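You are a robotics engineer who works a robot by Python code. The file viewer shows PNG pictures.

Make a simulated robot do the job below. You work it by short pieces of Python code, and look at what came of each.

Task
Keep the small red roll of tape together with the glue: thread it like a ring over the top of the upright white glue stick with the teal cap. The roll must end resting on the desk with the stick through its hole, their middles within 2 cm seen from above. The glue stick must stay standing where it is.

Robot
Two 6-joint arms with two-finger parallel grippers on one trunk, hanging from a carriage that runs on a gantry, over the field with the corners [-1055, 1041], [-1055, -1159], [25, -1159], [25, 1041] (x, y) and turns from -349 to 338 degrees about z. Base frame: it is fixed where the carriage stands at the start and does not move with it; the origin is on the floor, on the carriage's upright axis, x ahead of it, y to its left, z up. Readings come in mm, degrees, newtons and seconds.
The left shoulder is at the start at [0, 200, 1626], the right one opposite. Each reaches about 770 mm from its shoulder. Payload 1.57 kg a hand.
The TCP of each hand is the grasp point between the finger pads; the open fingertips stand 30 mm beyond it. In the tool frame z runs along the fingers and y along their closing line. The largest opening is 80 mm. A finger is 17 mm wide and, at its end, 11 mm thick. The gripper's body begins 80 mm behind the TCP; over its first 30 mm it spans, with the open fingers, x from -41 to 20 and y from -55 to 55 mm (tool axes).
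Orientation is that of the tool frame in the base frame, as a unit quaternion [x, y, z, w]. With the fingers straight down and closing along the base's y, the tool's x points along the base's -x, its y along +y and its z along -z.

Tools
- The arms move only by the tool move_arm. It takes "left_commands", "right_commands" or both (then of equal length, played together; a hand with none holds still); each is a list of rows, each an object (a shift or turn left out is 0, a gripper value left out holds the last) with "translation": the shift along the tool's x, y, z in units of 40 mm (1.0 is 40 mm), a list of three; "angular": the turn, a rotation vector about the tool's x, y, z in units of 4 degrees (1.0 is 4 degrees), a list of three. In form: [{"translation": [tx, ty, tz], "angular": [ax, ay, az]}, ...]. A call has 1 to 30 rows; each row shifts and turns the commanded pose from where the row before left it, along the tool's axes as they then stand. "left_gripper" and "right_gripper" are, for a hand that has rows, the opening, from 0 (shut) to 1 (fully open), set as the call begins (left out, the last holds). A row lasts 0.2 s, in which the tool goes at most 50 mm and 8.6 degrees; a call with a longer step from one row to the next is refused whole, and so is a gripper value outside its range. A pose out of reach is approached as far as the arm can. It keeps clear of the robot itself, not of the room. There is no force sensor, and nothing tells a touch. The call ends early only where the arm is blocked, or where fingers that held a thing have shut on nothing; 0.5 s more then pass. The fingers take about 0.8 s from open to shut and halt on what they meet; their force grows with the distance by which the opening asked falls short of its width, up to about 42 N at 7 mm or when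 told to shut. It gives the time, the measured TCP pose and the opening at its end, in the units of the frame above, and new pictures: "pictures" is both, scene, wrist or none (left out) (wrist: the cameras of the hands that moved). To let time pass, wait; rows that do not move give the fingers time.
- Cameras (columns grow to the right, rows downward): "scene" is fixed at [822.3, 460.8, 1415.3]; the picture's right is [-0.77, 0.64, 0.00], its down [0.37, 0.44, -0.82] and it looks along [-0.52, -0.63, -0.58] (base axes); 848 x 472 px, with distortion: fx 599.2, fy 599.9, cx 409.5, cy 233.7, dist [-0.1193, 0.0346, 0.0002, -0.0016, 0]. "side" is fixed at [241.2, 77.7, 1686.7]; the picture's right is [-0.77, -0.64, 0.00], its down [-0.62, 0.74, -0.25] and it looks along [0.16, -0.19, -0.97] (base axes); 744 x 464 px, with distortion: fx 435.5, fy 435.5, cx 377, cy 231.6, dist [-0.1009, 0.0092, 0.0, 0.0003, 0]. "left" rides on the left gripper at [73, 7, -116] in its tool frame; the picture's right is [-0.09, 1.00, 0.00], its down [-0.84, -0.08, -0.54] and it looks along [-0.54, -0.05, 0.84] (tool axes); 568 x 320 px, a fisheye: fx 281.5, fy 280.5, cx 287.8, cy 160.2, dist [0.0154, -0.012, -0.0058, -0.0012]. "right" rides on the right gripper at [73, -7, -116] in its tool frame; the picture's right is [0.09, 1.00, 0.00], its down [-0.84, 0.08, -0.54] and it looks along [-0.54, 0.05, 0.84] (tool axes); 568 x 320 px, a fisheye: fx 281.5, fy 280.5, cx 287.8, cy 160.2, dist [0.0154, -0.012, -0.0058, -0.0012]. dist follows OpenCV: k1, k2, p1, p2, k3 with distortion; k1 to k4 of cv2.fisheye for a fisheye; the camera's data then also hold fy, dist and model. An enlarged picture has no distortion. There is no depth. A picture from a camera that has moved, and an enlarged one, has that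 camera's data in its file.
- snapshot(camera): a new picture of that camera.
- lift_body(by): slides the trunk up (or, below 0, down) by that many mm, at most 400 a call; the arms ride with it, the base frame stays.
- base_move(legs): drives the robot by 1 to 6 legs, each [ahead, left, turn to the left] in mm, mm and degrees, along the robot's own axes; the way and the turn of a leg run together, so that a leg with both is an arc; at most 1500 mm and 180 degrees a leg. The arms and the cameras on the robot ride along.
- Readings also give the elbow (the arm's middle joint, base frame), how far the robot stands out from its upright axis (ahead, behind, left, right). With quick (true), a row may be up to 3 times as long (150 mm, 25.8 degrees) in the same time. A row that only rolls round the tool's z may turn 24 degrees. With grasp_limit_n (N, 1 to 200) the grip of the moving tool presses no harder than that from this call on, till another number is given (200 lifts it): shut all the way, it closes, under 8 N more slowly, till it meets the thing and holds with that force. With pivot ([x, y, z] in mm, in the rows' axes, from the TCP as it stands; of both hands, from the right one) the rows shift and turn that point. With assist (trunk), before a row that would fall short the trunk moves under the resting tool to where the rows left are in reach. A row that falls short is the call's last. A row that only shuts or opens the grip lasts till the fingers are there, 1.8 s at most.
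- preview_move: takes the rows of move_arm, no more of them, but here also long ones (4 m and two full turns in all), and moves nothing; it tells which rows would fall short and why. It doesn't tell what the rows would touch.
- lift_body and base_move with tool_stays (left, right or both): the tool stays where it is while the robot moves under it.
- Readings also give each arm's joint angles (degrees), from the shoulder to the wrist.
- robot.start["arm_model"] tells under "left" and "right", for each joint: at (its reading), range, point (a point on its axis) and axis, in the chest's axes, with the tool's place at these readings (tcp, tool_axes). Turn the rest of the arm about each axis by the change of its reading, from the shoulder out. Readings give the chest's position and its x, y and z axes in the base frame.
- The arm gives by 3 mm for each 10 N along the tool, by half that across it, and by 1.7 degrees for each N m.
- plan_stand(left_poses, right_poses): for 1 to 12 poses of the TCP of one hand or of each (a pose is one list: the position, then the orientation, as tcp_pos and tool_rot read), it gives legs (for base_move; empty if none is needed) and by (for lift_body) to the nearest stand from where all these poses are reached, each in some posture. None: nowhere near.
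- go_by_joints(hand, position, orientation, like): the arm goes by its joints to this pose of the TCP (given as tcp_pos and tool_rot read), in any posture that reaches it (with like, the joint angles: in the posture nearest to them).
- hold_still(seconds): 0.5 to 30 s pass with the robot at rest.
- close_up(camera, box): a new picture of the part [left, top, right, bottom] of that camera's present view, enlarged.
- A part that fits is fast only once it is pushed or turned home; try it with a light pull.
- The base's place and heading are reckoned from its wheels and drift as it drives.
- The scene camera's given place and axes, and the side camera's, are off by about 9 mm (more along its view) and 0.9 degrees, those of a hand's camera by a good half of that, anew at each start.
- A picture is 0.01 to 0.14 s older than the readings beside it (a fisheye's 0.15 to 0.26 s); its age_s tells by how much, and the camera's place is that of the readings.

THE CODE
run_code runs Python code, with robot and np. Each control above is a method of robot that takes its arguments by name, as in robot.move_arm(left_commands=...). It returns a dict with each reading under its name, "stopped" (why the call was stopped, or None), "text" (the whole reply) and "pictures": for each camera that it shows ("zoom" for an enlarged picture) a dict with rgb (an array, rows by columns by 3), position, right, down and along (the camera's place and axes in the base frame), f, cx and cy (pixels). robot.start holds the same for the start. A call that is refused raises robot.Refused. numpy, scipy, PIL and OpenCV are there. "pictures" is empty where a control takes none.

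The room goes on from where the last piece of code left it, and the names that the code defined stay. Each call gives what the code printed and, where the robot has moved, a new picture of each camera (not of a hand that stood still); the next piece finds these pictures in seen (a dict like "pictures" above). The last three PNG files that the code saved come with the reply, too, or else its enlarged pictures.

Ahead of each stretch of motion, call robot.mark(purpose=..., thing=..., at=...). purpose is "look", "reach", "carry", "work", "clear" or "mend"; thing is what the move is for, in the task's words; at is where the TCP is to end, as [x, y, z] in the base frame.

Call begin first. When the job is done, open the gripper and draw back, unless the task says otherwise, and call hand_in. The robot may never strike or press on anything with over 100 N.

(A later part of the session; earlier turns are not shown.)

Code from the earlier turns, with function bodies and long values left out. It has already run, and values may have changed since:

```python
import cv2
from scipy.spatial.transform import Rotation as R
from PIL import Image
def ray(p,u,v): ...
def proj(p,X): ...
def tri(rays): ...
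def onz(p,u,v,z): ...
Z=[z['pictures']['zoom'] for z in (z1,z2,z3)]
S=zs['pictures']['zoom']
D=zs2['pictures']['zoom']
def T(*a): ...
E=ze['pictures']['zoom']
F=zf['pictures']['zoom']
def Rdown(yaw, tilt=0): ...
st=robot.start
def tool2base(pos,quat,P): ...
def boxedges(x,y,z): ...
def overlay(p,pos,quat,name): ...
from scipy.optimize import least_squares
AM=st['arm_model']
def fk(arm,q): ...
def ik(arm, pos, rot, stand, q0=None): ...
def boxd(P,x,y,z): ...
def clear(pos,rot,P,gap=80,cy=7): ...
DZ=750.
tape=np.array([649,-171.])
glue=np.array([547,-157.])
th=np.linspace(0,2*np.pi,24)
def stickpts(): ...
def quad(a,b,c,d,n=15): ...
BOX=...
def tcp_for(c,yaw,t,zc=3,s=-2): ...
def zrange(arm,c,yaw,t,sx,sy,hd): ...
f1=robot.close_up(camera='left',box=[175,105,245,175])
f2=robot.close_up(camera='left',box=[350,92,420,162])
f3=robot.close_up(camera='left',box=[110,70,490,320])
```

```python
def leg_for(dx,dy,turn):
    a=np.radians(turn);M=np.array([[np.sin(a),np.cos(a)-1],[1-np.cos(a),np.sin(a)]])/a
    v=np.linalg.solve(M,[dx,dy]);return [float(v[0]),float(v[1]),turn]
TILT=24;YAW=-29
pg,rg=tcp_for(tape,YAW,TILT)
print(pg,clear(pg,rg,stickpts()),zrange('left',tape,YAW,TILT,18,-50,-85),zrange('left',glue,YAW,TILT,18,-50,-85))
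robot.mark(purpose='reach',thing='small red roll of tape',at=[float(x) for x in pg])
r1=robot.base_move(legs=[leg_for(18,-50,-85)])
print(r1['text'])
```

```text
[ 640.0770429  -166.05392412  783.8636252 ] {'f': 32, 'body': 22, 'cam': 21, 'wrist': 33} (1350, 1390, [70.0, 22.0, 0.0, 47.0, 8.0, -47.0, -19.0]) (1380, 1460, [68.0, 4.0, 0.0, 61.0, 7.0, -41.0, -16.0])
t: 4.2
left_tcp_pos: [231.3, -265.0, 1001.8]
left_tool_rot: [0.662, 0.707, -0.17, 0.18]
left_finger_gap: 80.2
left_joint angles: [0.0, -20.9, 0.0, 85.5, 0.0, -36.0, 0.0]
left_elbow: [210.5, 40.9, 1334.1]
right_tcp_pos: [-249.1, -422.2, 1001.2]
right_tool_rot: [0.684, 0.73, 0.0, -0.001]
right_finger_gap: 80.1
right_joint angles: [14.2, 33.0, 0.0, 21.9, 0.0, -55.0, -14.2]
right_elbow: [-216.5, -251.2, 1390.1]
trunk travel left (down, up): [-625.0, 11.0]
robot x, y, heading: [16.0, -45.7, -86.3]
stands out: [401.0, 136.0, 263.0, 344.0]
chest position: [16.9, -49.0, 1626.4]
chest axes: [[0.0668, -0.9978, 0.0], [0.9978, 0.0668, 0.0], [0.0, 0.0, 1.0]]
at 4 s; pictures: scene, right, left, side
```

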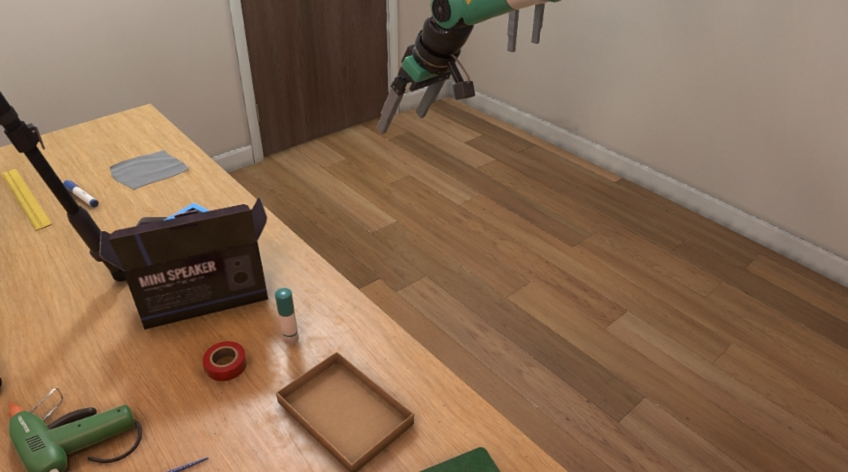

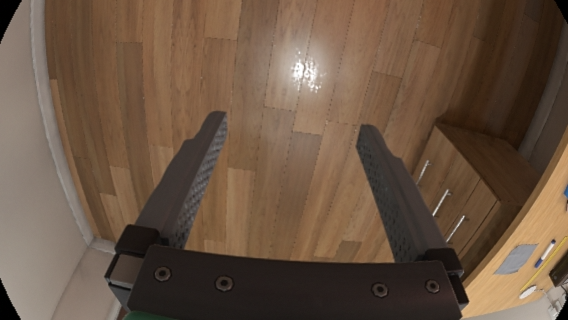

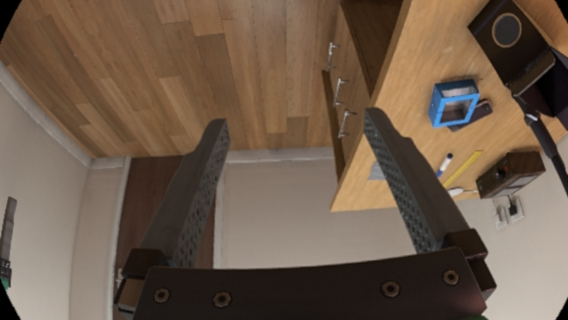

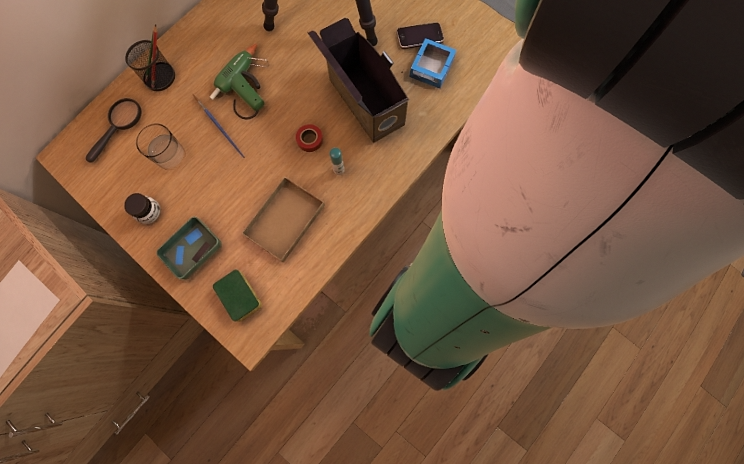

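```python
cur=r1
def pose(r): return np.array(r['left_tcp_pos'],float),R.from_quat(r['left_tool_rot'])
def stand(r):
    a=np.array(r['chest axes']);c=r['chest position'];return (c[0],c[1],np.degrees(np.arctan2(a[0][1],a[0][0])),c[2])
def rows_from(p0,r0,path):
    rows=[];p,r=p0,r0
    for pn,rn in path:
        rows.append(dict(translation=[float(x) for x in r.inv().apply(pn-p)/40],angular=[float(x) for x in np.degrees((r.inv()*rn).as_rotvec())/4]));p,r=pn,rn
    return rows
def ease(n): s=np.arange(1,n+1)/n;return 0.5-0.5*np.cos(np.pi*s)
def slerp(r0,r1,s): return r0*R.from_rotvec(s*(r0.inv()*r1).as_rotvec())
p0,r0=pose(cur);print(stand(cur))
p1=pg+[0,0,255]
mid=np.array([420,-190,1005.])
path=[((1-s)**2*p0+2*s*(1-s)*mid+s*s*p1,Rdown(-86.2+(YAW+86.2)*(1-(1-s)**1.5),28.7+(TILT-28.7)*s)) for s in ease(16)]
q=cur['left_joint angles']
for p,r in path:
    q,e=ik('left',p,r,stand(cur),q);print(np.round(p),np.round(q),round(e,2),min(clear(p,r,BOX).values()))
rows=rows_from(p0,r0,path)
print(robot.preview_move(left_commands=rows)['text'])
```

```text
(16.9, -49.0, np.float64(-86.16991841640511), 1626.4)
[ 235. -264. 1002.] [  1. -21.   0.  85.   0. -36.  -0.] 0.0 224
[ 246. -259. 1002.] [  4. -21.   0.  86.   1. -36.  -2.] 0.0 215
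[ 263. -253. 1003.] [ 10. -22.   0.  86.   2. -36.  -4.] 0.0 201
[ 287. -244. 1003.] [ 18. -22.   0.  87.   4. -37.  -9.] 0.0 182
[ 317. -234. 1005.] [ 28. -22.   0.  87.   7. -38. -14.] 0.0 159
[ 351. -224. 1007.] [ 38. -20.   0.  87.   9. -40. -19.] 0.0 135
[ 388. -213. 1009.] [ 47. -17.   0.  86.  11. -43. -22.] 0.0 106
[ 428. -203. 1013.] [ 54. -13.   0.  84.  11. -46. -23.] 0.0 82
[ 468. -194. 1017.] [ 60.  -9.   0.  81.  10. -48. -22.] 0.0 69
[ 507. -186. 1021.] [ 64.  -3.   0.  77.   9. -49. -21.] 0.0 61
[ 544. -179. 1025.] [ 67.   3.   0.  71.   8. -50. -19.] 0.0 45
[ 576. -174. 1030.] [ 69.   9.   0.  65.   8. -50. -19.] 0.0 44
[ 603. -170. 1033.] [ 70.  14.   0.  59.   8. -49. -18.] 0.0 51
[ 623. -168. 1036.] [ 71.  18.   0.  53.   8. -48. -19.] 0.0 59
[ 636. -167. 1038.] [ 72.  21.   0.  48.   8. -47. -19.] 0.0 63
[ 640. -166. 1039.] [ 72.  22.   0.  47.   8. -46. -20.] 0.0 65
every row is in reach
at 4 s; pictures: scene, side
```

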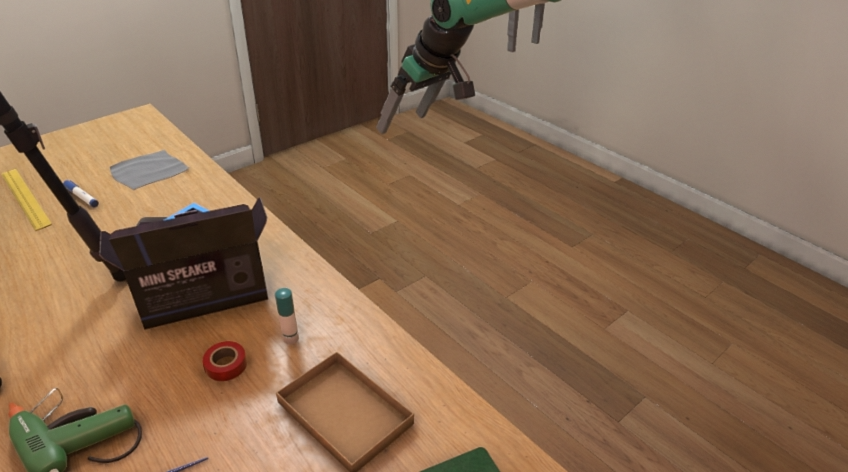

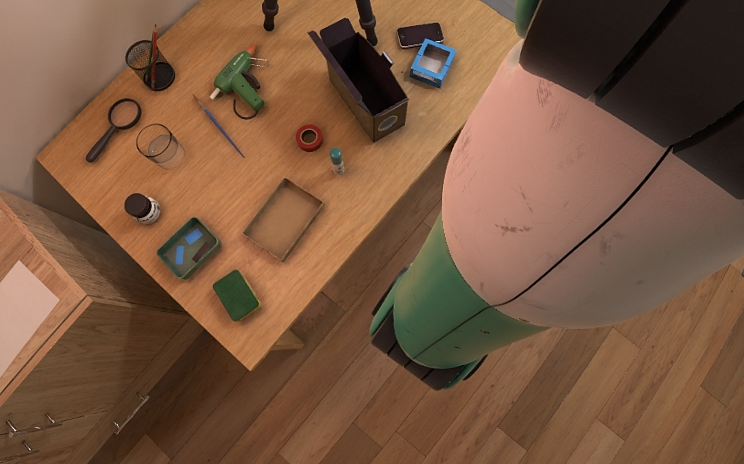

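```python
FULL={c:st['pictures'][c] for c in('scene','side')}
def zoom_at(cam,X,half,ref=None):
    p=FULL[cam] if cam in FULL else (ref or robot.snapshot(camera=cam)['pictures'][cam])
    u,v=proj(p,X)[0];H,W=p['rgb'].shape[:2]
    hx=half*(W/H if cam in FULL else 1)
    b=[max(0,u-hx),max(0,v-half),min(W,u+hx),min(H,v+half)]
    return robot.close_up(camera=cam,box=[int(round(x)) for x in b])['pictures']['zoom']
tipA=zoom_at('scene',p0+r0.apply([0,0,20]),40);poseA=pose(cur)
print(max(np.linalg.norm(r['angular'])*4 for r in rows),max(np.linalg.norm(r['translation'])*40 for r in rows))
robot.mark(purpose='reach',thing='small red roll of tape',at=[float(x) for x in pg])
cur=r2=robot.move_arm(left_commands=rows,left_gripper=1.0)
print(cur['text'])
Image.fromarray(tipA['rgb']).save('o1.png')
```

```text
6.474090463600286 41.38999928377295
t: 7.7
left_tcp_pos: [638.9, -163.7, 1040.8]
left_tool_rot: [0.245, 0.947, -0.052, 0.204]
left_finger_gap: 80.2
left_joint angles: [72.4, 21.5, 0.0, 48.9, 8.4, -47.1, -19.7]
left_elbow: [354.6, -68.5, 1355.6]
right_tcp_pos: [-249.2, -422.3, 1001.2]
right_tool_rot: [0.684, 0.73, 0.0, -0.001]
right_finger_gap: 80.1
right_joint angles: [14.2, 33.1, 0.0, 21.9, 0.0, -55.0, -14.2]
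right_elbow: [-216.5, -251.2, 1390.1]
left joints allow a turn about the tool's z of: [150.0, -190.0]
trunk travel left (down, up): [-625.0, 11.0]
robot x, y, heading: [16.0, -45.7, -86.3]
stands out: [401.0, 94.0, 657.0, 344.0]
chest position: [16.9, -49.1, 1626.4]
chest axes: [[0.0665, -0.9978, 0.0], [0.9978, 0.0665, 0.0001], [-0.0001, 0.0, 1.0]]
at 8 s; pictures: scene, left, side, o1.png
```

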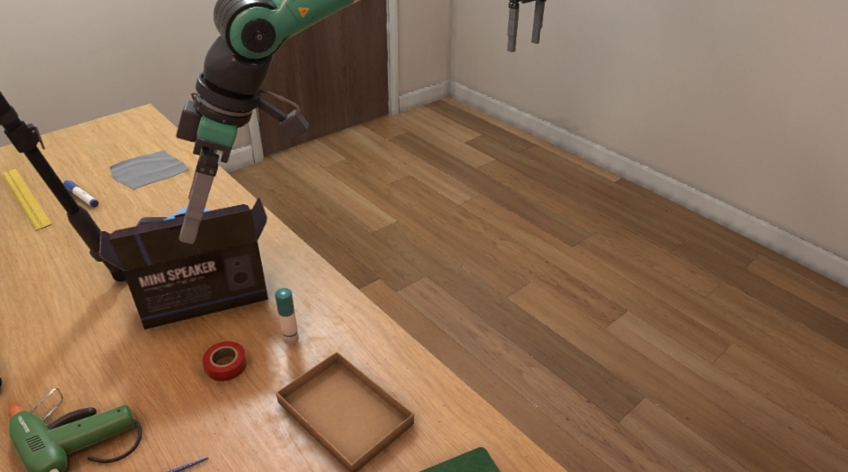

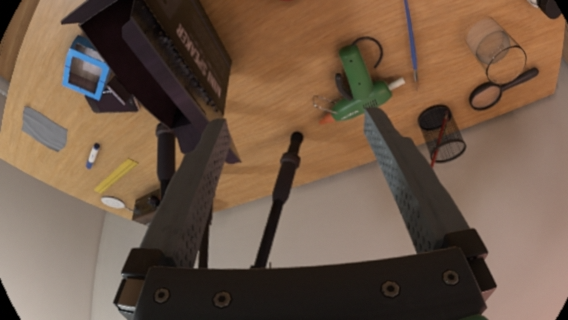

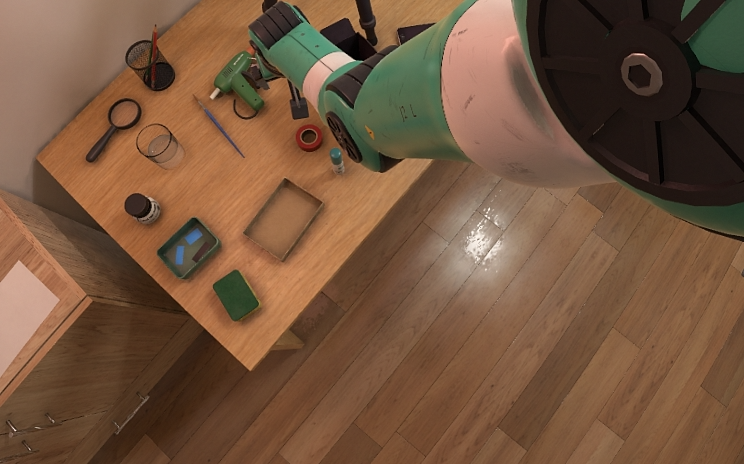

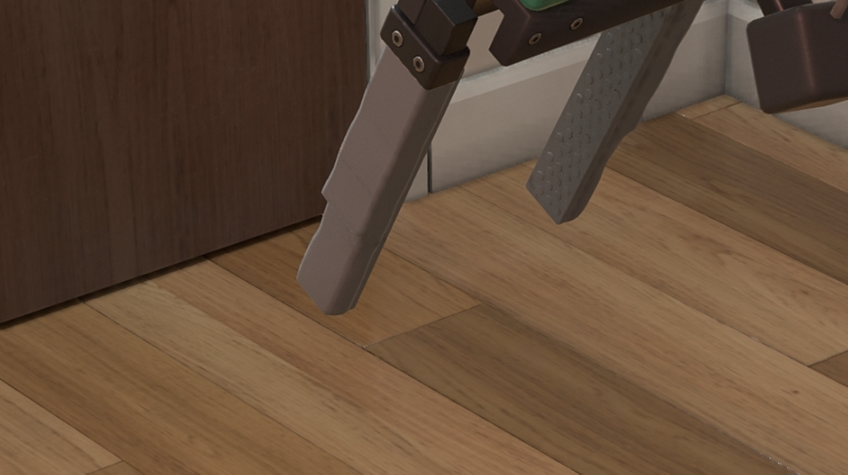

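```python
LB=seen['left'];poseB=pose(cur)
print('flap far',T((E,270,305),(F,230,104),(LB,241,161)),T((E,270,305),(LB,241,161)))
print('flap near',T((E,513,257),(F,383,323),(LB,122,27)),T((E,513,257),(LB,122,27)))
print('tape in left',proj(LB,[649,-171,770]))
print([min(clear(poseB[0]-[0,0,h],poseB[1],BOX).values()) for h in range(0,260,20)])
tipB=zoom_at('scene',poseB[0]+poseB[1].apply([0,0,5]),40)
LB1=robot.close_up(camera='left',box=[205,0,365,150])['pictures']['zoom']
LB2=robot.close_up(camera='left',box=[300,0,440,140])['pictures']['zoom']
```

```text
flap far (array([ 728.2, -287. ,  956.2]), [3.0, 7.0, 6.8]) (array([ 725.1, -281.5,  956.6]), [3.4, 3.4])
flap near (array([ 544.2, -228.6,  960.6]), [7.1, 4.1, 3.4]) (array([ 544. , -223.9,  962.5]), [5.1, 5.1])
tape in left [[280.69019159 -20.85481078]]
[67, 52, 41, 34, 35, 37, 38, 40, 41, 41, 43, 45, 52]
at 8 s; pictures: 052_zoom.png, 053_zoom.png, 054_zoom.png
```

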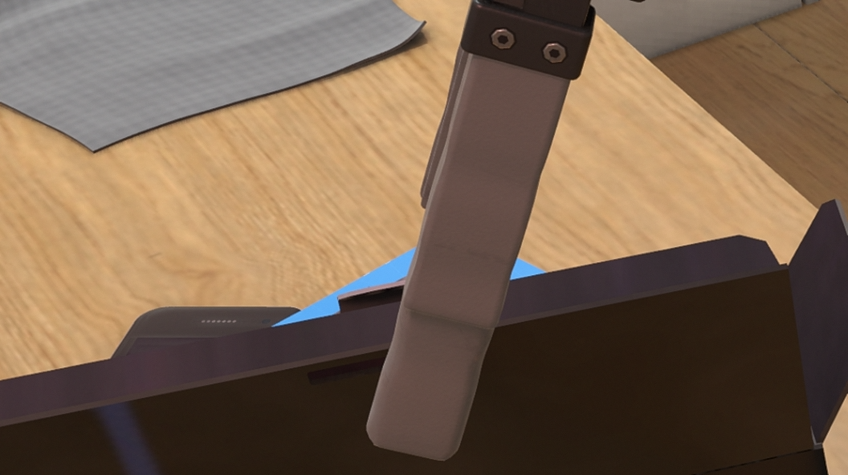

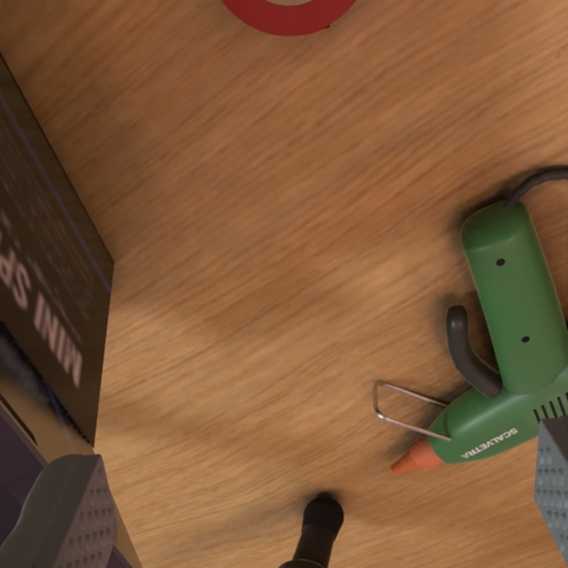

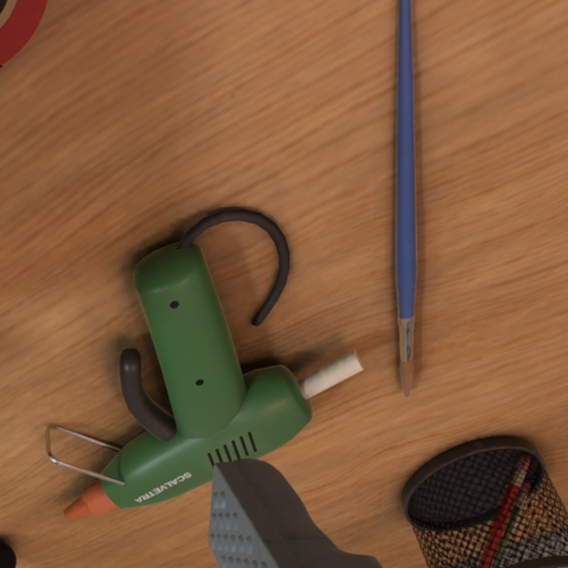

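```python
def circ(P):
    A_=np.c_[2*P[:,0],2*P[:,1],np.ones(len(P))];s=np.linalg.lstsq(A_,(P[:,:2]**2).sum(1),rcond=None)[0];return s[:2],np.sqrt(s[2]+s[0]**2+s[1]**2)
im=LB1['rgb'].astype(int);red=(im[...,0]>2.6*im[...,1])&(im[...,0]>70)
pp=[(u,np.nonzero(red[:60,u])[0].max()+.5) for u in range(226,352) if red[:60,u].any()]
for z in (765,770,775): print(z,circ(np.array([onz(LB1,u,v,z) for u,v in pp])))
print(ik('left',pg,rg,stand(cur)[:3]+(1396,),cur['left_joint angles']))
```

```text
765 (array([ 654.9521495 , -166.39957063]), np.float64(30.89952346076097))
770 (array([ 653.32545042, -165.51346482]), np.float64(30.460734431204294))
775 (array([ 651.69875133, -164.62735902]), np.float64(30.021945401670084))
(array([ 72.17032352,  29.66662379,   0.        ,  26.08033437,
        11.1417904 , -32.97201595, -23.12476917]), np.float64(3.4350252195299514e-13))
at 8 s; pictures: none, as the robot has not moved
```

```python
robot.mark(purpose='reach',thing='small red roll of tape',at=[float(x) for x in pg])
cur=r3=robot.lift_body(by=-231)
print(cur['text'])
poseC=pose(cur)
SC=zoom_at('scene',[620,-165,795],48)
LC=zoom_at('left',[650,-168,765],80)
DC=zoom_at('side',[620,-165,795],45)
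```

```text
t: 11.0
left_tcp_pos: [638.8, -164.0, 809.6]
left_tool_rot: [0.246, 0.946, -0.053, 0.204]
left_finger_gap: 80.2
left_joint angles: [72.5, 21.5, 0.0, 48.9, 8.4, -47.2, -19.8]
left_elbow: [350.5, -72.3, 1125.8]
right_tcp_pos: [-248.0, -422.8, 771.2]
right_tool_rot: [0.684, 0.73, 0.0, -0.001]
right_finger_gap: 80.1
right_joint angles: [14.2, 33.1, 0.0, 21.8, 0.0, -54.9, -14.2]
right_elbow: [-217.0, -251.6, 1160.4]
trunk travel left (down, up): [-394.0, 242.0]
robot x, y, heading: [16.0, -45.7, -86.3]
stands out: [401.0, 94.0, 657.0, 345.0]
chest position: [16.4, -48.6, 1394.4]
chest axes: [[0.0665, -0.9978, -0.0001], [0.9978, 0.0665, 0.0], [0.0, -0.0001, 1.0]]
at 11 s; pictures: scene, right, left, side, 056_zoom.png, 058_zoom.png, 059_zoom.png
```

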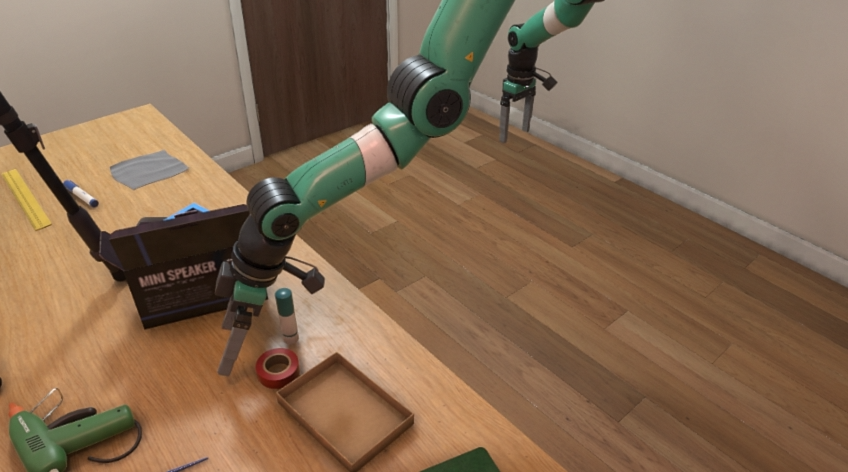

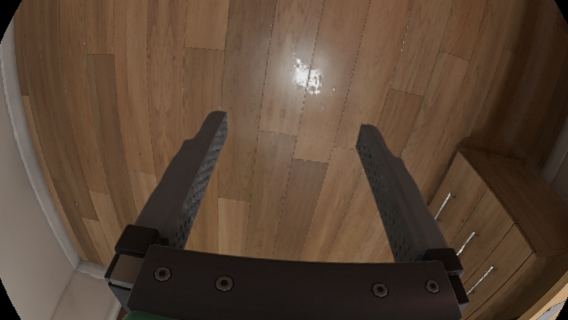

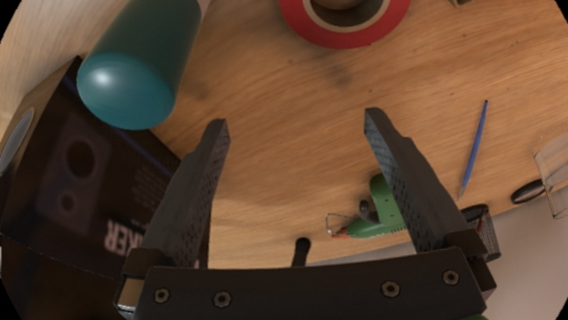

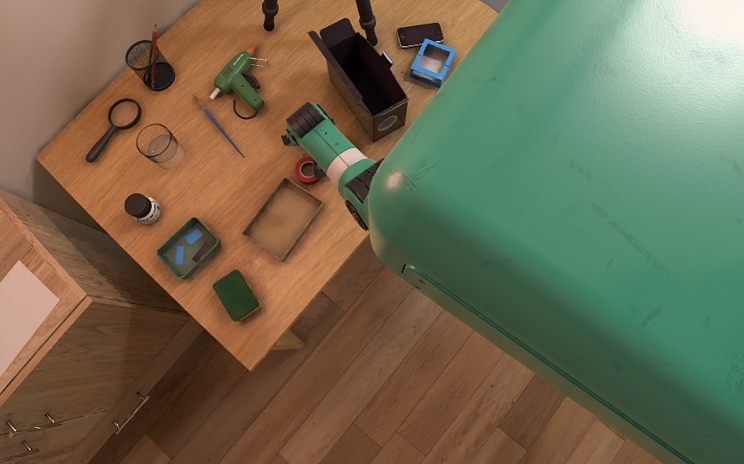

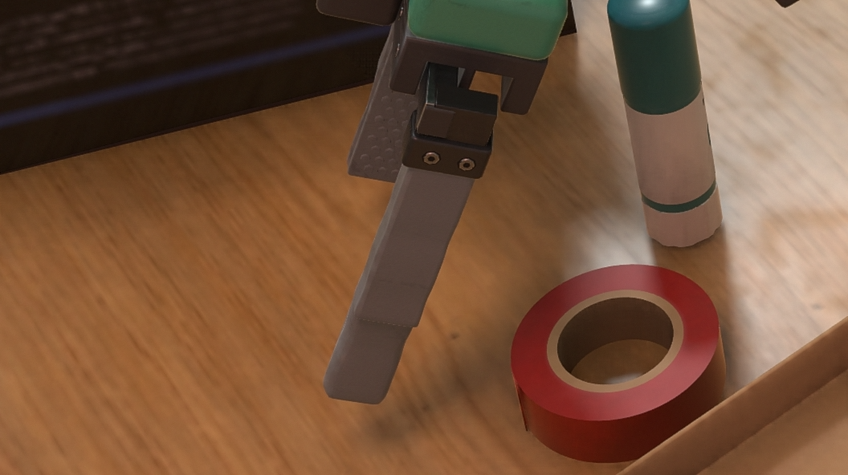

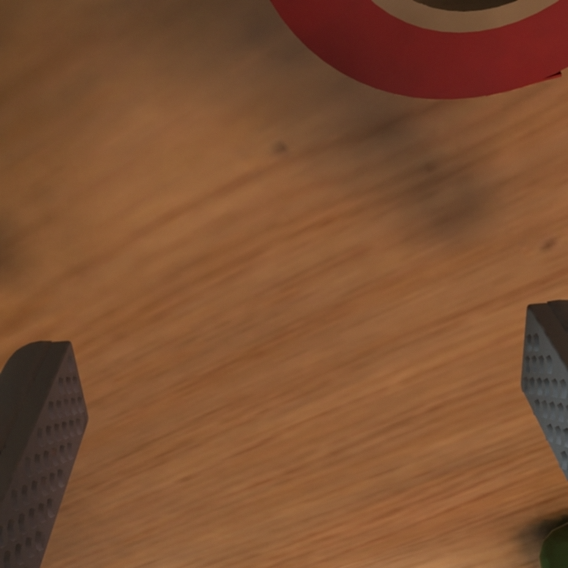

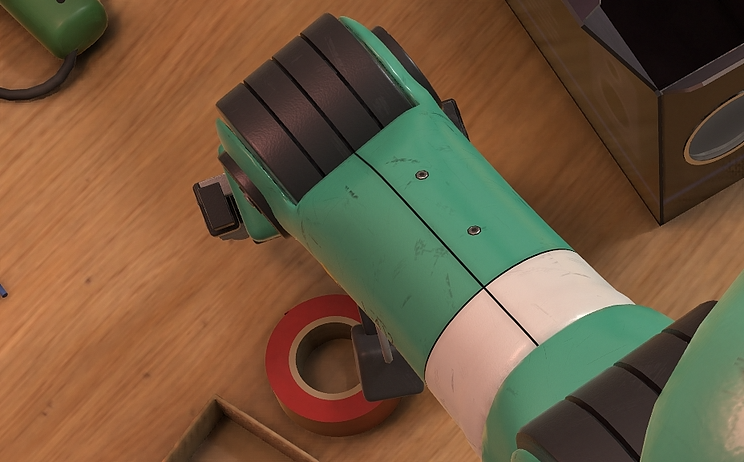

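```python
LCf=seen['left']
LC1=robot.close_up(camera='left',box=[60,0,230,170])['pictures']['zoom']
LC2=robot.close_up(camera='left',box=[270,0,500,120])['pictures']['zoom']
LC3=robot.close_up(camera='left',box=[280,140,420,270])['pictures']['zoom']
```

```text
at 11 s; pictures: 061_zoom.png, 062_zoom.png, 063_zoom.png
```

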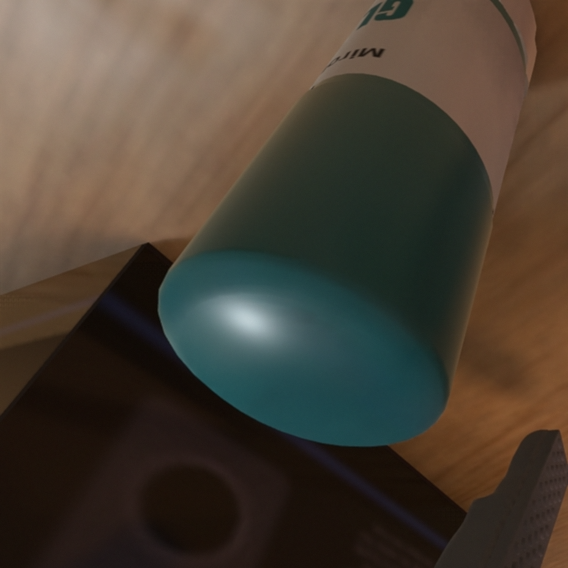

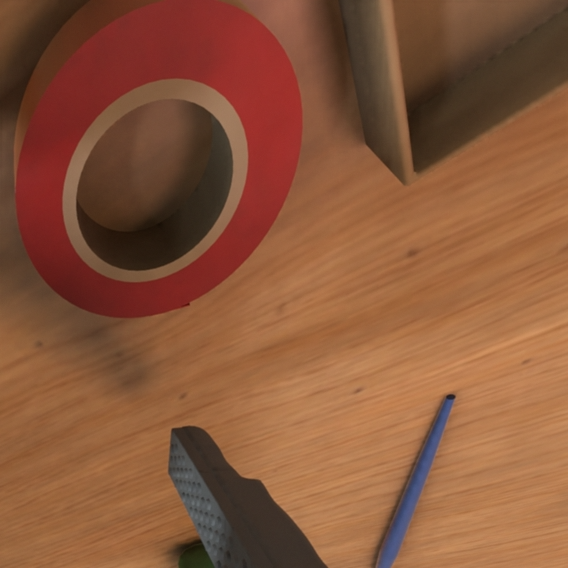

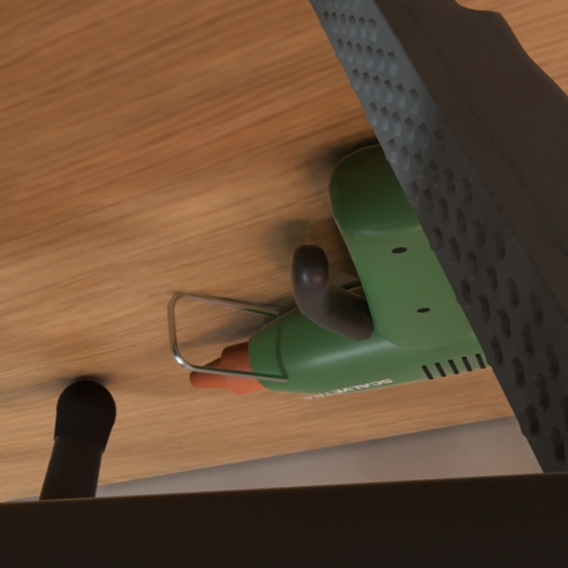

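```python
SC1=robot.close_up(camera='scene',box=[215,278,385,412])['pictures']['zoom']
SC2=robot.close_up(camera='scene',box=[0,345,225,472])['pictures']['zoom']
DC1=robot.close_up(camera='side',box=[175,40,325,190])['pictures']['zoom']
```

```text
at 11 s; pictures: 064_zoom.png, 065_zoom.png, 066_zoom.png
```

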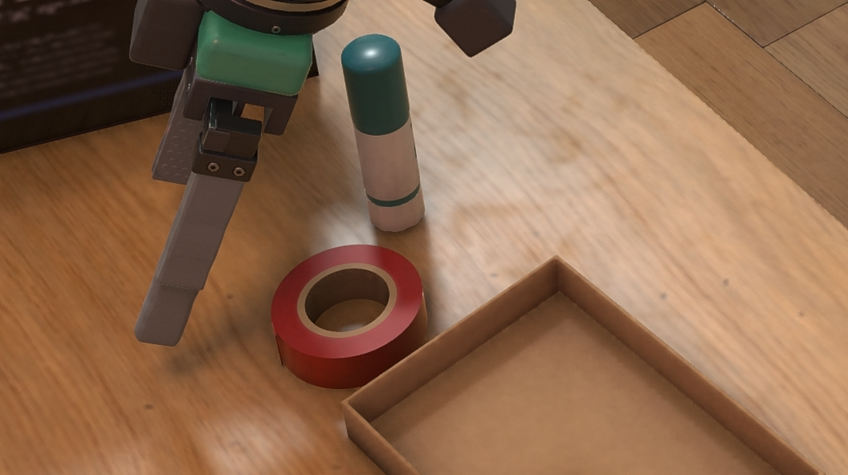

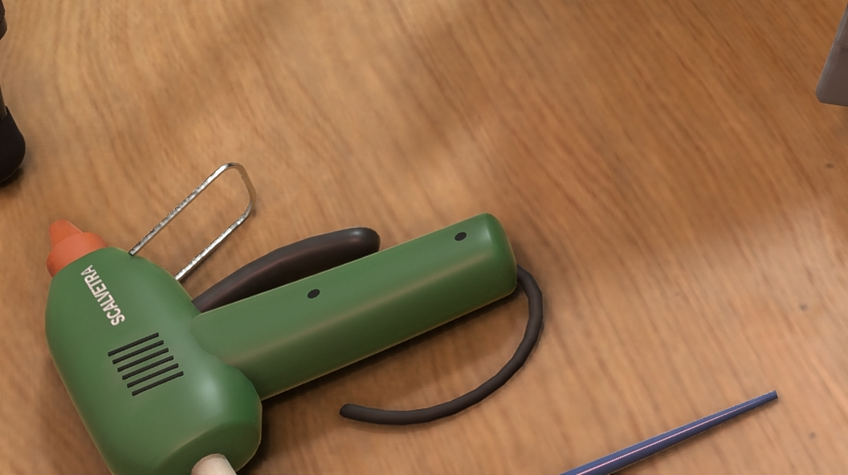

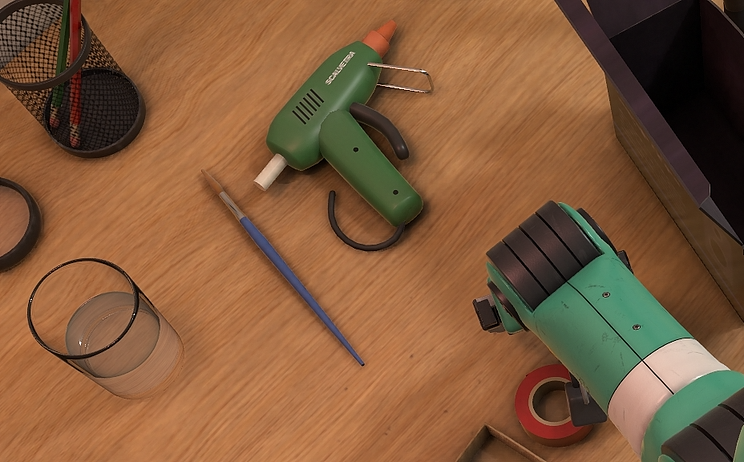

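```python
pose0=pose(st)
# nominal left camera in the tool frame
def camM(p): return np.array([p['right'],p['down'],p['along']]).T
samples=[(st['pictures']['left'],pose0),(LB1,poseB),(LC,poseC)]
Ct=np.mean([r.inv().apply(p['position']-t) for p,(t,r) in samples],0)
CR=R.concatenate([r.inv()*R.from_matrix(camM(p)) for p,(t,r) in samples]).mean()
print(Ct)
def pose_from_cam(p):
    r=R.from_matrix(camM(p))*CR.inv();return np.array(p['position'])-r.apply(Ct),r
POSES={'A':poseA,'B':pose_from_cam(LB1),'C':pose_from_cam(LC)}
F1=f1['pictures']['zoom'];F2=f2['pictures']['zoom'];F3=f3['pictures']['zoom']
# world obs: name -> [(cam,pose,pic,u,v)]
WO={'dot1':[('scene',0,SC2,460.5,236.5),('side',0,DC1,395.5,192),('left','B',LB1,500.5,262),('left','B',LB2,174,304.5),('left','C',LC3,399.5,250)],
'dot2':[('scene',0,SC2,313.5,293.5),('side',0,DC1,356,149),('left','B',LB1,525.5,339),('left','B',LB2,199.5,382),('left','C',LC3,423,310)],
'd_A':[('scene',0,SC,455,336),('scene',0,SC1,230,296),('left','C',LC,280,147),('left','C',LC2,39,344)],
'd_B':[('scene',0,Z[0],292,466),('scene',0,SC1,148,407),('scene',0,SC2,829,166),('side',0,Z[1],163,211),('side',0,DC,173,243),('left','C',LC,548,244),('left','C',LC2,183,396)],
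'd_C':[('scene',0,SC2,804,307),('left','C',LC2,358,390)],
'd_D':[('side',0,DC,90,386),('left','C',LC2,412,253)],
'd_E':[('scene',0,SC2,812,436),('left','C',LC2,526,361)],
'brush':[('scene',0,SC2,776,395),('left','C',LC2,451,397),('side',0,DC1,363,364)],
'tray':[('scene',0,SC1,342,402),('left','C',LC2,406,184),('side',0,DC1,486,425),('side',0,Z[1],146,389)],
'tray2':[('scene',0,SC1,557,255),('side',0,D,280,350)],
'd_tray':[('scene',0,SC1,347,436),('left','C',LC2,365,144)],
'd_box':[('scene',0,Z[0],482,96),('side',0,Z[1],651,194),('left','C',LC1,148,243)],
'd_box2':[('scene',0,S,259,253),('left','B',LB1,114,262)],
'oldtape':[('scene',0,Z[0],303,320),('side',0,Z[1],281,155)]}
TO={'m+':((8.5,-40.1,30),(.4,.2,.3),[('left',0,F1,422,129),('scene','A',tipA,558,224)]),
'm-':((-8.5,-40.1,30),(.4,.2,.3),[('left',0,F1,463,308),('scene','A',tipA,527,187),('scene','C',SC,349,176)]),
'p+':((8.5,40.1,30),(.4,.2,.3),[('left',0,F2,116,163)]),
'p-':((-8.5,40.1,30),(.4,.2,.3),[('left',0,F2,105,350)]),
'tipo':((0,48,30),(.3,3,1),[('scene','B',tipB,408,453),('scene','C',SC,352,401)]),
's1':((-4.5,55,-62),(1,4,10),[('scene','B',tipB,502,39),('scene','C',SC,431,158),('scene','A',tipA,397,39)]),
's2':((4.5,55,-62),(1,4,10),[('scene','B',tipB,554,52),('scene','C',SC,466,164),('scene','A',tipA,418,64)])}
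class BA:
    def __init__(s):
        s.idx={};s.x0=[];s.sig=[]
    def add(s,n,v,sig):
        v=np.atleast_1d(v).astype(float);s.idx[n]=slice(len(s.x0),len(s.x0)+len(v));s.x0+=list(v);s.sig+=list(np.broadcast_to(sig,v.shape))
    def g(s,n): return s.x[s.idx[n]]
    def tool(s,k):
        d=s.g('pose'+k);t,r=POSES[k];return t+d[:3],R.from_rotvec(np.radians(d[3:]))*r
    def camtool(s):
        d=s.g('left');return Ct+d[:3],R.from_rotvec(np.radians(d[3:]))*CR
    def cam(s,c,k):
        if (c,k) in s.cache: return s.cache[c,k]
        if c=='left':
            ct,cr=s.camtool()
            if k: t,r=s.tool(k);ct,cr=t+r.apply(ct),r*cr
            o=ct,cr.as_matrix()
        else:
            d=s.g(c);o=FULL[c]['position']+d[:3],R.from_rotvec(np.radians(d[3:])).as_matrix()@camM(FULL[c])
        s.cache[c,k]=o;return o
    def pic(s,c,k,p):
        o,M=s.cam(c,k);q=dict(p);q.update(position=o,right=M[:,0],down=M[:,1],along=M[:,2]);return q
    def res(s,x):
        s.x=x;s.cache={};out=[];s.names=[]
        for n,ob in WO.items():
            X=s.g(n)
            if n.startswith('d_'): out.append([(X[2]-s.g('dz')[0])/0.3,0]);s.names.append(n+'z')
            for c,k,p,u,v in ob: out.append((proj(s.pic(c,k,p),X)[0]-[u,v])/1.2);s.names.append((n,c,k))
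        for n,(a,b,ob) in TO.items():
            X=s.g(n)
            for c,k,p,u,v in ob:
                if c=='left': uv=proj(s.pic(c,0,p),X)
                else: t,r=s.tool(k);uv=proj(s.pic(c,0,p),t+r.apply(X))
                out.append((uv[0]-[u,v])/1.5);s.names.append((n,c,k))
        a=s.g('screw')
        for X,uv in (([a[3],-a[0],a[2]],(178,390)),([a[3],a[0],a[2]],(383,380)),([a[3],-a[1],a[2]],(98,394)),([a[3],a[1],a[2]],(473,376))):
            out.append((proj(s.pic('left',0,F3),X)[0]-uv)/1.0);s.names.append('screw')
        s.last=np.array(out)
        return np.r_[s.last.ravel(),(x-s.x0)/s.sig]
def solve():
    b=BA();b.add('scene',np.zeros(6),[9,9,9,.8,.8,1]);b.add('side',np.zeros(6),[9,9,9,.8,.8,1]);b.add('left',np.zeros(6),[3,3,3,.4,.4,.4]);b.add('dz',750,30)
    b.add('screw',[18,34,-85,20],[10,10,10,2])
    for k in POSES: b.add('pose'+k,np.zeros(6),[.6,.6,.6,.15,.15,.15])
    for n,ob in WO.items(): b.add(n,tri([ray(p,u,v) for c,k,p,u,v in ob])[0],200)
    for n,(a,sg,ob) in TO.items(): b.add(n,a,sg)
    b.x0=np.array(b.x0);b.sig=np.array(b.sig)
    s=least_squares(b.res,b.x0,loss='soft_l1',f_scale=2,x_scale='jac');b.res(s.x);b.cov=np.linalg.inv(s.jac.T@s.jac);return b
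ba=solve()
np.set_printoptions(precision=2,suppress=True,linewidth=150)
for n in ba.idx: print(n,ba.g(n),np.sqrt(np.diag(ba.cov))[ba.idx[n]])
print([(n,r) for n,r in zip(ba.names,ba.last) if np.abs(r).max()>1.5])
```

```text
[  72.87466434    5.11430226 -117.1890052 ]
scene [-0.74  2.67  6.68  0.52 -0.37  0.67] [2.23 2.35 2.6  0.17 0.13 0.14]
side [ 2.81 -4.49 -4.52  0.43  0.25 -0.16] [5.43 6.56 4.93 0.37 0.34 0.21]
left [-0.48 -4.82  0.14 -0.14 -0.46 -0.41] [0.58 0.21 0.46 0.07 0.19 0.15]
dz [748.6] [0.88]
screw [ 17.74  32.45 -88.39  19.79] [0.7  1.26 1.16 1.97]
poseA [ 0.19 -0.   -0.27  0.02 -0.02 -0.01] [0.59 0.58 0.57 0.15 0.14 0.15]
poseB [ 0.18 -0.29 -0.29 -0.09  0.16 -0.07] [0.5  0.54 0.55 0.13 0.13 0.14]
poseC [-0.39  0.3   0.6   0.03 -0.18  0.04] [0.52 0.54 0.64 0.12 0.14 0.12]
dot1 [ 813.33 -160.01  777.13] [0.96 0.76 1.  ]
dot2 [ 863.84 -167.12  778.16] [1.08 0.85 1.08]
d_A [ 630.67 -159.75  748.79] [0.65 0.65 0.89]
d_B [ 683.13 -127.18  748.49] [0.71 0.64 0.89]
d_C [720.02 -69.68 748.59] [0.81 0.74 0.91]
d_D [668.64 -51.66 748.3 ] [1.01 0.97 0.95]
d_E [741.04 -16.1  748.57] [0.84 0.79 0.92]
brush [744.42 -39.43 750.04] [0.84 0.77 1.01]
tray [627.51 -62.82 770.48] [0.71 0.63 0.93]
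tray2 [519.02 -74.45 769.72] [1.06 1.58 2.02]
d_tray [628.08 -63.   748.79] [0.7  0.67 0.91]
d_box [ 533.94 -261.28  748.6 ] [0.67 1.04 0.92]
d_box2 [ 725.74 -323.39  748.63] [1.21 1.26 0.93]
oldtape [ 654.45 -172.35  767.  ] [0.72 0.89 1.18]
m+ [  8.41 -40.3   29.91] [0.27 0.17 0.28]
m- [ -7.7  -40.29  30.19] [0.3  0.18 0.29]
p+ [ 8.41 40.11 29.97] [0.25 0.16 0.28]
p- [-8.54 40.3  29.88] [0.27 0.17 0.29]
tipo [-0.11 50.88 30.67] [0.26 1.12 0.93]
s1 [ -4.91  55.98 -72.14] [0.42 0.9  0.98]
s2 [  4.52  56.16 -72.45] [0.42 0.9  0.99]
[(('d_B', 'side', 0), array([47.41, -0.9 ])), (('d_D', 'side', 0), array([42.98, -6.58])), (('d_D', 'left', 'C'), array([2.81, 0.28])), (('brush', 'side', 0), array([-1.32,  1.62])), (('m-', 'scene', 'C'), array([ 0.26, -1.65]))]
at 11 s; pictures: none, as the robot has not moved
```

```python
for p,(t,r) in samples: print(r.inv().apply(p['position']-t),(r.inv()*R.from_matrix(camM(p))*CR.inv()).as_rotvec(degrees=True),t,p['position'])
for n in('d_B','d_D','tray','d_box','brush'): print(n,proj(ba.pic('side',0,DC),ba.g(n)),proj(ba.pic('side',0,Z[1]),ba.g(n)))
print({k:v for k,v in DC.items() if k!='rgb'})
print(POSES['B'][0],poseB[0],POSES['C'][0],poseC[0])
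```

```text
[  72.04    5.5  -117.67] [ 0.01  0.04 -0.02] [ 228.7  200.4 1001.9] [ 109.   206.1 1070.5]
[  73.52    4.59 -116.89] [ 0.08 -0.04  0.05] [ 638.9 -163.7 1040.8] [ 540.4 -104.  1117.1]
[  73.07    5.25 -117.01] [-0.09  0.   -0.03] [ 638.8 -164.   809.6] [ 541.1 -103.5  886.1]
d_B [[229.9  241.92]] [[162.31 212.62]]
d_D [[141.57 378.11]] [[ 62.17 367.02]]
tray [[214.18 397.01]] [[144.49 388.44]]
d_box [[661.18 226.22]] [[651.26 194.82]]
brush [[  2.36 297.29]] [[-95.65 275.4 ]]
{'position': array([ 241.2,   77.7, 1686.7]), 'right': array([-0.77, -0.64,  0.  ]), 'down': array([-0.62,  0.74, -0.25]), 'along': array([ 0.16, -0.19, -0.97]), 'f': 2174.8, 'cx': 677.8, 'cy': 669.7, 'age_s': 0.038}
[ 638.17 -164.15 1040.34] [ 638.9 -163.7 1040.8] [ 638.89 -163.64  809.35] [ 638.8 -164.   809.6]
at 11 s; pictures: none, as the robot has not moved
```

```python
WO['d_B']=[o for o in WO['d_B'] if o[2] is not DC];WO.pop('d_D')
POSES['B']=((POSES['B'][0]+poseB[0])/2,slerp(POSES['B'][1],poseB[1],.5));POSES['C']=((POSES['C'][0]+poseC[0])/2,slerp(POSES['C'][1],poseC[1],.5))
ba=solve();DZ=ba.g('dz')[0];print(DZ,ba.camtool()[0],ba.g('oldtape'))
def ring(c,r,z,n=90): a=np.linspace(0,2*np.pi,n,endpoint=False);return np.c_[c[0]+r*np.cos(a),c[1]+r*np.sin(a),np.full(n,z)]
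def draw(p,sets,name,scale=1):
    im=cv2.resize(p['rgb'],None,fx=scale,fy=scale,interpolation=cv2.INTER_CUBIC) if scale!=1 else p['rgb'].copy()
    for P,col in sets:
        for u,v in proj(p,P):
            if abs(u)<1e4 and abs(v)<1e4: cv2.circle(im,(int(round(u*scale)),int(round(v*scale))),1,col,-1)
    Image.fromarray(im).save(name)
def redhole(p):
    im=cv2.GaussianBlur(p['rgb'],(3,3),0).astype(float)
    m=((im[...,0]>1.9*im[...,1])&(im[...,1]<1.25*im[...,2]+4)&(im[...,0]>60)).astype(np.uint8)
    cs,h=cv2.findContours(m,cv2.RETR_CCOMP,cv2.CHAIN_APPROX_NONE)
    inn=[c for c,hh in zip(cs,h[0]) if hh[3]>=0];return max(inn,key=cv2.contourArea)[:,0].astype(float)
pl=ba.pic('left','C',LC2);ps=ba.pic('scene',0,SC)
hl=redhole(pl)
hs=np.array([(547,350),(556,322),(580,300),(620,289),(660,296),(683,328),(672,362),(640,385),(605,392),(565,380)])
for z in (765,767,769):
    print(z,circ(np.array([onz(pl,u,v,z) for u,v in hl])),circ(np.array([onz(ps,u,v,z) for u,v in hs])))
print('outer',circ(np.array([onz(pl,u,v,767) for u,v in [(16,200),(302,120),(135,318),(60,295),(250,260),(270,30)]])))
print('inner',circ(np.array([onz(pl,u,v,767) for u,v in [(77,205),(233,165),(170,99),(140,271),(105,130),(205,235)]])))
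# stick outline: tangent points (cap)
sil=[(ba.pic('left','C',LC1),[(310,90),(245,173),(185,249),(492,215),(472,300),(455,372)]),
(ba.pic('scene',0,SC),[(611,25),(624,98),(692,15),(701,88)]),
(ba.pic('scene',0,Z[0]),[(509,85),(520,150),(576,75),(584,140)]),
(ba.pic('side',0,Z[1]),[(402,265),(410,300),(468,255),(474,290)])]
def silfit(sil,c0):
    rs=[ray(p,u,v) for p,uv in sil for u,v in uv]
    f=lambda x:[abs(d[0]*(x[1]-o[1])-d[1]*(x[0]-o[0]))/np.hypot(d[0],d[1])-x[2] for o,d in rs]
    s=least_squares(f,[c0[0],c0[1],12]);return s.x,s.fun
gx,gf=silfit(sil,(550,-158));print(gx,gf)
print('top',tri([ray(ba.pic('scene',0,Z[0]),541,66),ray(ba.pic('side',0,Z[1]),433,249),ray(ba.pic('left','C',LC1),300,350)]))
```

```text
748.8735871273487 [  72.63    0.28 -116.89] [ 654.7  -171.87  767.71]
765 (array([ 601.39, -110.57]), np.float64(20.898735584128193)) (array([ 598.14, -113.23]), np.float64(20.510338980512408))
767 (array([ 600.35, -110.52]), np.float64(20.554215436134285)) (array([ 598.82, -111.48]), np.float64(20.447874015670727))
769 (array([ 599.32, -110.47]), np.float64(20.20969528814939)) (array([ 599.5 , -109.72]), np.float64(20.38540905083935))
outer (array([ 600.79, -110.24]), np.float64(31.08563657650017))
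inner (array([ 600.32, -110.42]), np.float64(17.30926656927517))
[ 550.96 -157.51   12.16] [-0.52 -0.37 -0.25 -0.04  0.21  0.37 -0.28 -0.33  0.35 -0.31 -0.04  0.12  0.65 -0.07 -0.32  0.12  0.53  0.19]
top (array([ 550.47, -158.36,  844.52]), [0.9, 1.9, 1.9])
at 11 s; pictures: none, as the robot has not moved
```

```python
tape=np.array([599.7,-110.4]);glue=np.array([551.,-157.6])
TRAY=np.vstack([quad([627.5,-62.8,749],[519,-74.5,749],[627.5,-62.8,770.5],[519,-74.5,770.5],40),quad([627.5,-62.8,749],[611,92,749],[627.5,-62.8,770.5],[611,92,770.5],40)])
def clear(pos,rot,P,gap=80):
    Q=rot.inv().apply(P-np.array(pos));g=gap/2;Qa=Q.copy();Qa[:,1]=abs(Q[:,1])
    d=dict(f=np.minimum(boxd(Qa,(-8.5,8.5),(g,g+11),(0,30)),boxd(Qa,(-10,10),(g,g+16),(-80,5))).min(),
      body=np.minimum(boxd(Q,(-20,20),(-52,52),(-125,-80)),boxd(Q,(-43,0),(-22,22),(-125,-80))).min(),
      cam=boxd(Q,(30,100),(-16,17),(-160,-107)).min(),
      wrist=np.hypot(np.maximum(np.hypot(Q[:,0],Q[:,1])-42,0),np.maximum(np.maximum(-260-Q[:,2],Q[:,2]+120),0)).min())
    return {k:round(float(v)) for k,v in d.items()}
sd=stand(cur);SP=stickpts()
def zr(c,yaw,t,sx=sd[0],sy=sd[1],hd=sd[2]):
    p,rot=tcp_for(c,yaw,t);ok=[]
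    for cz in range(1360,1520,5):
        qq,e=ik('left',p,rot,(sx,sy,hd,cz),[72,15,0,50,0,-45,-20])
        if e<0.5 and qq[5]>-54.5 and qq[3]>20 and abs(qq[0])<104: ok.append((cz,qq))
    return (ok[0][0],ok[-1][0],np.round(ok[len(ok)//2][1]).tolist()) if ok else None
for t in (8,15,24,32):
    for yaw in (-90,-75,-60,-45,-30,0,20,35,50,65):
        p,rot=tcp_for(tape,yaw,t)
        cs=clear(p,rot,SP,76);ct=min(clear(p,rot,TRAY,76).values())
        print(t,yaw,cs,'tray',ct,'box',min(clear(p,rot,BOX,76).values()),zr(tape,yaw,t) if min(min(cs.values()),ct)>=3 else '')
```

```text
8 -90 {'f': 24, 'body': 30, 'cam': 96, 'wrist': 67} tray 28 box 109 None
8 -75 {'f': 13, 'body': 25, 'cam': 88, 'wrist': 65} tray 28 box 107 None
8 -60 {'f': 2, 'body': 20, 'cam': 79, 'wrist': 62} tray 17 box 103 
8 -45 {'f': 1, 'body': 18, 'cam': 69, 'wrist': 60} tray 6 box 94 
8 -30 {'f': 0, 'body': 16, 'cam': 59, 'wrist': 57} tray 0 box 90 
8 0 {'f': 15, 'body': 15, 'cam': 43, 'wrist': 53} tray 0 box 79 
8 20 {'f': 29, 'body': 22, 'cam': 36, 'wrist': 51} tray 0 box 71 
8 35 {'f': 41, 'body': 26, 'cam': 35, 'wrist': 51} tray 0 box 53 
8 50 {'f': 43, 'body': 26, 'cam': 35, 'wrist': 51} tray 2 box 23 
8 65 {'f': 32, 'body': 23, 'cam': 35, 'wrist': 51} tray 10 box 16 None
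15 -90 {'f': 25, 'body': 40, 'cam': 107, 'wrist': 77} tray 25 box 126 None
15 -75 {'f': 13, 'body': 35, 'cam': 98, 'wrist': 72} tray 25 box 121 (1395, 1395, [84.0, 32.0, 0.0, 26.0, 18.0, -54.0, -83.0])
15 -60 {'f': 4, 'body': 25, 'cam': 88, 'wrist': 67} tray 14 box 117 (1400, 1410, [83.0, 28.0, 0.0, 31.0, 16.0, -51.0, -66.0])
15 -45 {'f': 1, 'body': 20, 'cam': 76, 'wrist': 62} tray 5 box 105 
15 -30 {'f': 0, 'body': 15, 'cam': 63, 'wrist': 57} tray 0 box 94 
15 0 {'f': 3, 'body': 10, 'cam': 40, 'wrist': 48} tray 0 box 76 
15 20 {'f': 18, 'body': 11, 'cam': 30, 'wrist': 44} tray 0 box 58 
15 35 {'f': 31, 'body': 13, 'cam': 28, 'wrist': 43} tray 0 box 46 
15 50 {'f': 33, 'body': 14, 'cam': 28, 'wrist': 43} tray 2 box 22 
15 65 {'f': 21, 'body': 11, 'cam': 29, 'wrist': 44} tray 10 box 3 None
24 -90 {'f': 25, 'body': 53, 'cam': 122, 'wrist': 90} tray 21 box 140 None
24 -75 {'f': 13, 'body': 49, 'cam': 112, 'wrist': 84} tray 21 box 129 None
24 -60 {'f': 6, 'body': 36, 'cam': 100, 'wrist': 76} tray 11 box 120 (1400, 1410, [88.0, 23.0, 0.0, 35.0, 28.0, -50.0, -79.0])
24 -45 {'f': 1, 'body': 25, 'cam': 86, 'wrist': 67} tray 3 box 114 
24 -30 {'f': 0, 'body': 17, 'cam': 71, 'wrist': 58} tray 0 box 106 
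24 0 {'f': 0, 'body': 3, 'cam': 40, 'wrist': 43} tray 0 box 79 
24 20 {'f': 4, 'body': 3, 'cam': 25, 'wrist': 37} tray 0 box 49 
24 35 {'f': 20, 'body': 3, 'cam': 22, 'wrist': 35} tray 0 box 26 
24 50 {'f': 23, 'body': 3, 'cam': 22, 'wrist': 35} tray 2 box 6 
24 65 {'f': 7, 'body': 3, 'cam': 24, 'wrist': 37} tray 11 box 0 None
32 -90 {'f': 26, 'body': 66, 'cam': 135, 'wrist': 103} tray 17 box 141 None
32 -75 {'f': 14, 'body': 59, 'cam': 124, 'wrist': 95} tray 17 box 129 None
32 -60 {'f': 7, 'body': 48, 'cam': 111, 'wrist': 85} tray 7 box 121 (1390, 1405, [93.0, 22.0, 0.0, 35.0, 40.0, -50.0, -92.0])
32 -45 {'f': 2, 'body': 33, 'cam': 96, 'wrist': 74} tray 1 box 115 
32 -30 {'f': 0, 'body': 20, 'cam': 80, 'wrist': 62} tray 0 box 111 
32 0 {'f': 0, 'body': 2, 'cam': 46, 'wrist': 42} tray 0 box 82 
32 20 {'f': 0, 'body': 0, 'cam': 26, 'wrist': 34} tray 0 box 52 
32 35 {'f': 15, 'body': 0, 'cam': 20, 'wrist': 32} tray 0 box 22 
32 50 {'f': 19, 'body': 0, 'cam': 20, 'wrist': 32} tray 3 box 0 
32 65 {'f': 1, 'body': 0, 'cam': 24, 'wrist': 34} tray 11 box 0
at 11 s; pictures: none, as the robot has not moved
```

```python
for yaw in (-75,-82):
  for t in (12,18,24,30):
    for sx,sy in ((16.4,-49),(23,10),(23,70),(23,130)):
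        print(yaw,t,sy,zr(tape,yaw,t,sx,sy))
```

```text
-75 12 -49 (1395, 1395, [82.0, 33.0, 0.0, 24.0, 14.0, -54.0, -79.0])
-75 12 10 None
-75 12 70 (1375, 1375, [65.0, 36.0, 0.0, 24.0, 12.0, -53.0, -60.0])
-75 12 130 None
-75 18 -49 (1395, 1395, [86.0, 31.0, 0.0, 26.0, 22.0, -54.0, -87.0])
-75 18 10 (1395, 1395, [77.0, 30.0, 0.0, 28.0, 21.0, -52.0, -78.0])
-75 18 70 (1380, 1385, [68.0, 35.0, 0.0, 22.0, 20.0, -48.0, -69.0])
-75 18 130 (1360, 1360, [60.0, 37.0, 0.0, 24.0, 17.0, -51.0, -58.0])
-75 24 -49 None
-75 24 10 (1395, 1395, [80.0, 29.0, 0.0, 28.0, 29.0, -51.0, -87.0])
-75 24 70 (1380, 1385, [71.0, 30.0, 0.0, 28.0, 28.0, -49.0, -76.0])
-75 24 130 (1360, 1370, [62.0, 33.0, 0.0, 29.0, 25.0, -49.0, -65.0])
-75 30 -49 None
-75 30 10 (1390, 1390, [84.0, 28.0, 0.0, 28.0, 37.0, -52.0, -95.0])
-75 30 70 (1375, 1385, [74.0, 27.0, 0.0, 33.0, 35.0, -51.0, -84.0])
-75 30 130 (1360, 1370, [65.0, 30.0, 0.0, 32.0, 33.0, -48.0, -74.0])
-82 12 -49 None
-82 12 10 None
-82 12 70 None
-82 12 130 None
-82 18 -49 None
-82 18 10 (1390, 1390, [77.0, 33.0, 0.0, 23.0, 22.0, -53.0, -86.0])
-82 18 70 (1375, 1375, [68.0, 34.0, 0.0, 25.0, 20.0, -54.0, -75.0])
-82 18 130 None
-82 24 -49 None
-82 24 10 None
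-82 24 70 (1375, 1375, [72.0, 32.0, 0.0, 27.0, 28.0, -53.0, -83.0])
-82 24 130 None
-82 30 -49 None
-82 30 10 None
-82 30 70 (1375, 1375, [75.0, 33.0, 0.0, 21.0, 38.0, -51.0, -94.0])
-82 30 130 (1360, 1360, [66.0, 36.0, 0.0, 21.0, 37.0, -48.0, -85.0])
at 11 s; pictures: none, as the robot has not moved
```

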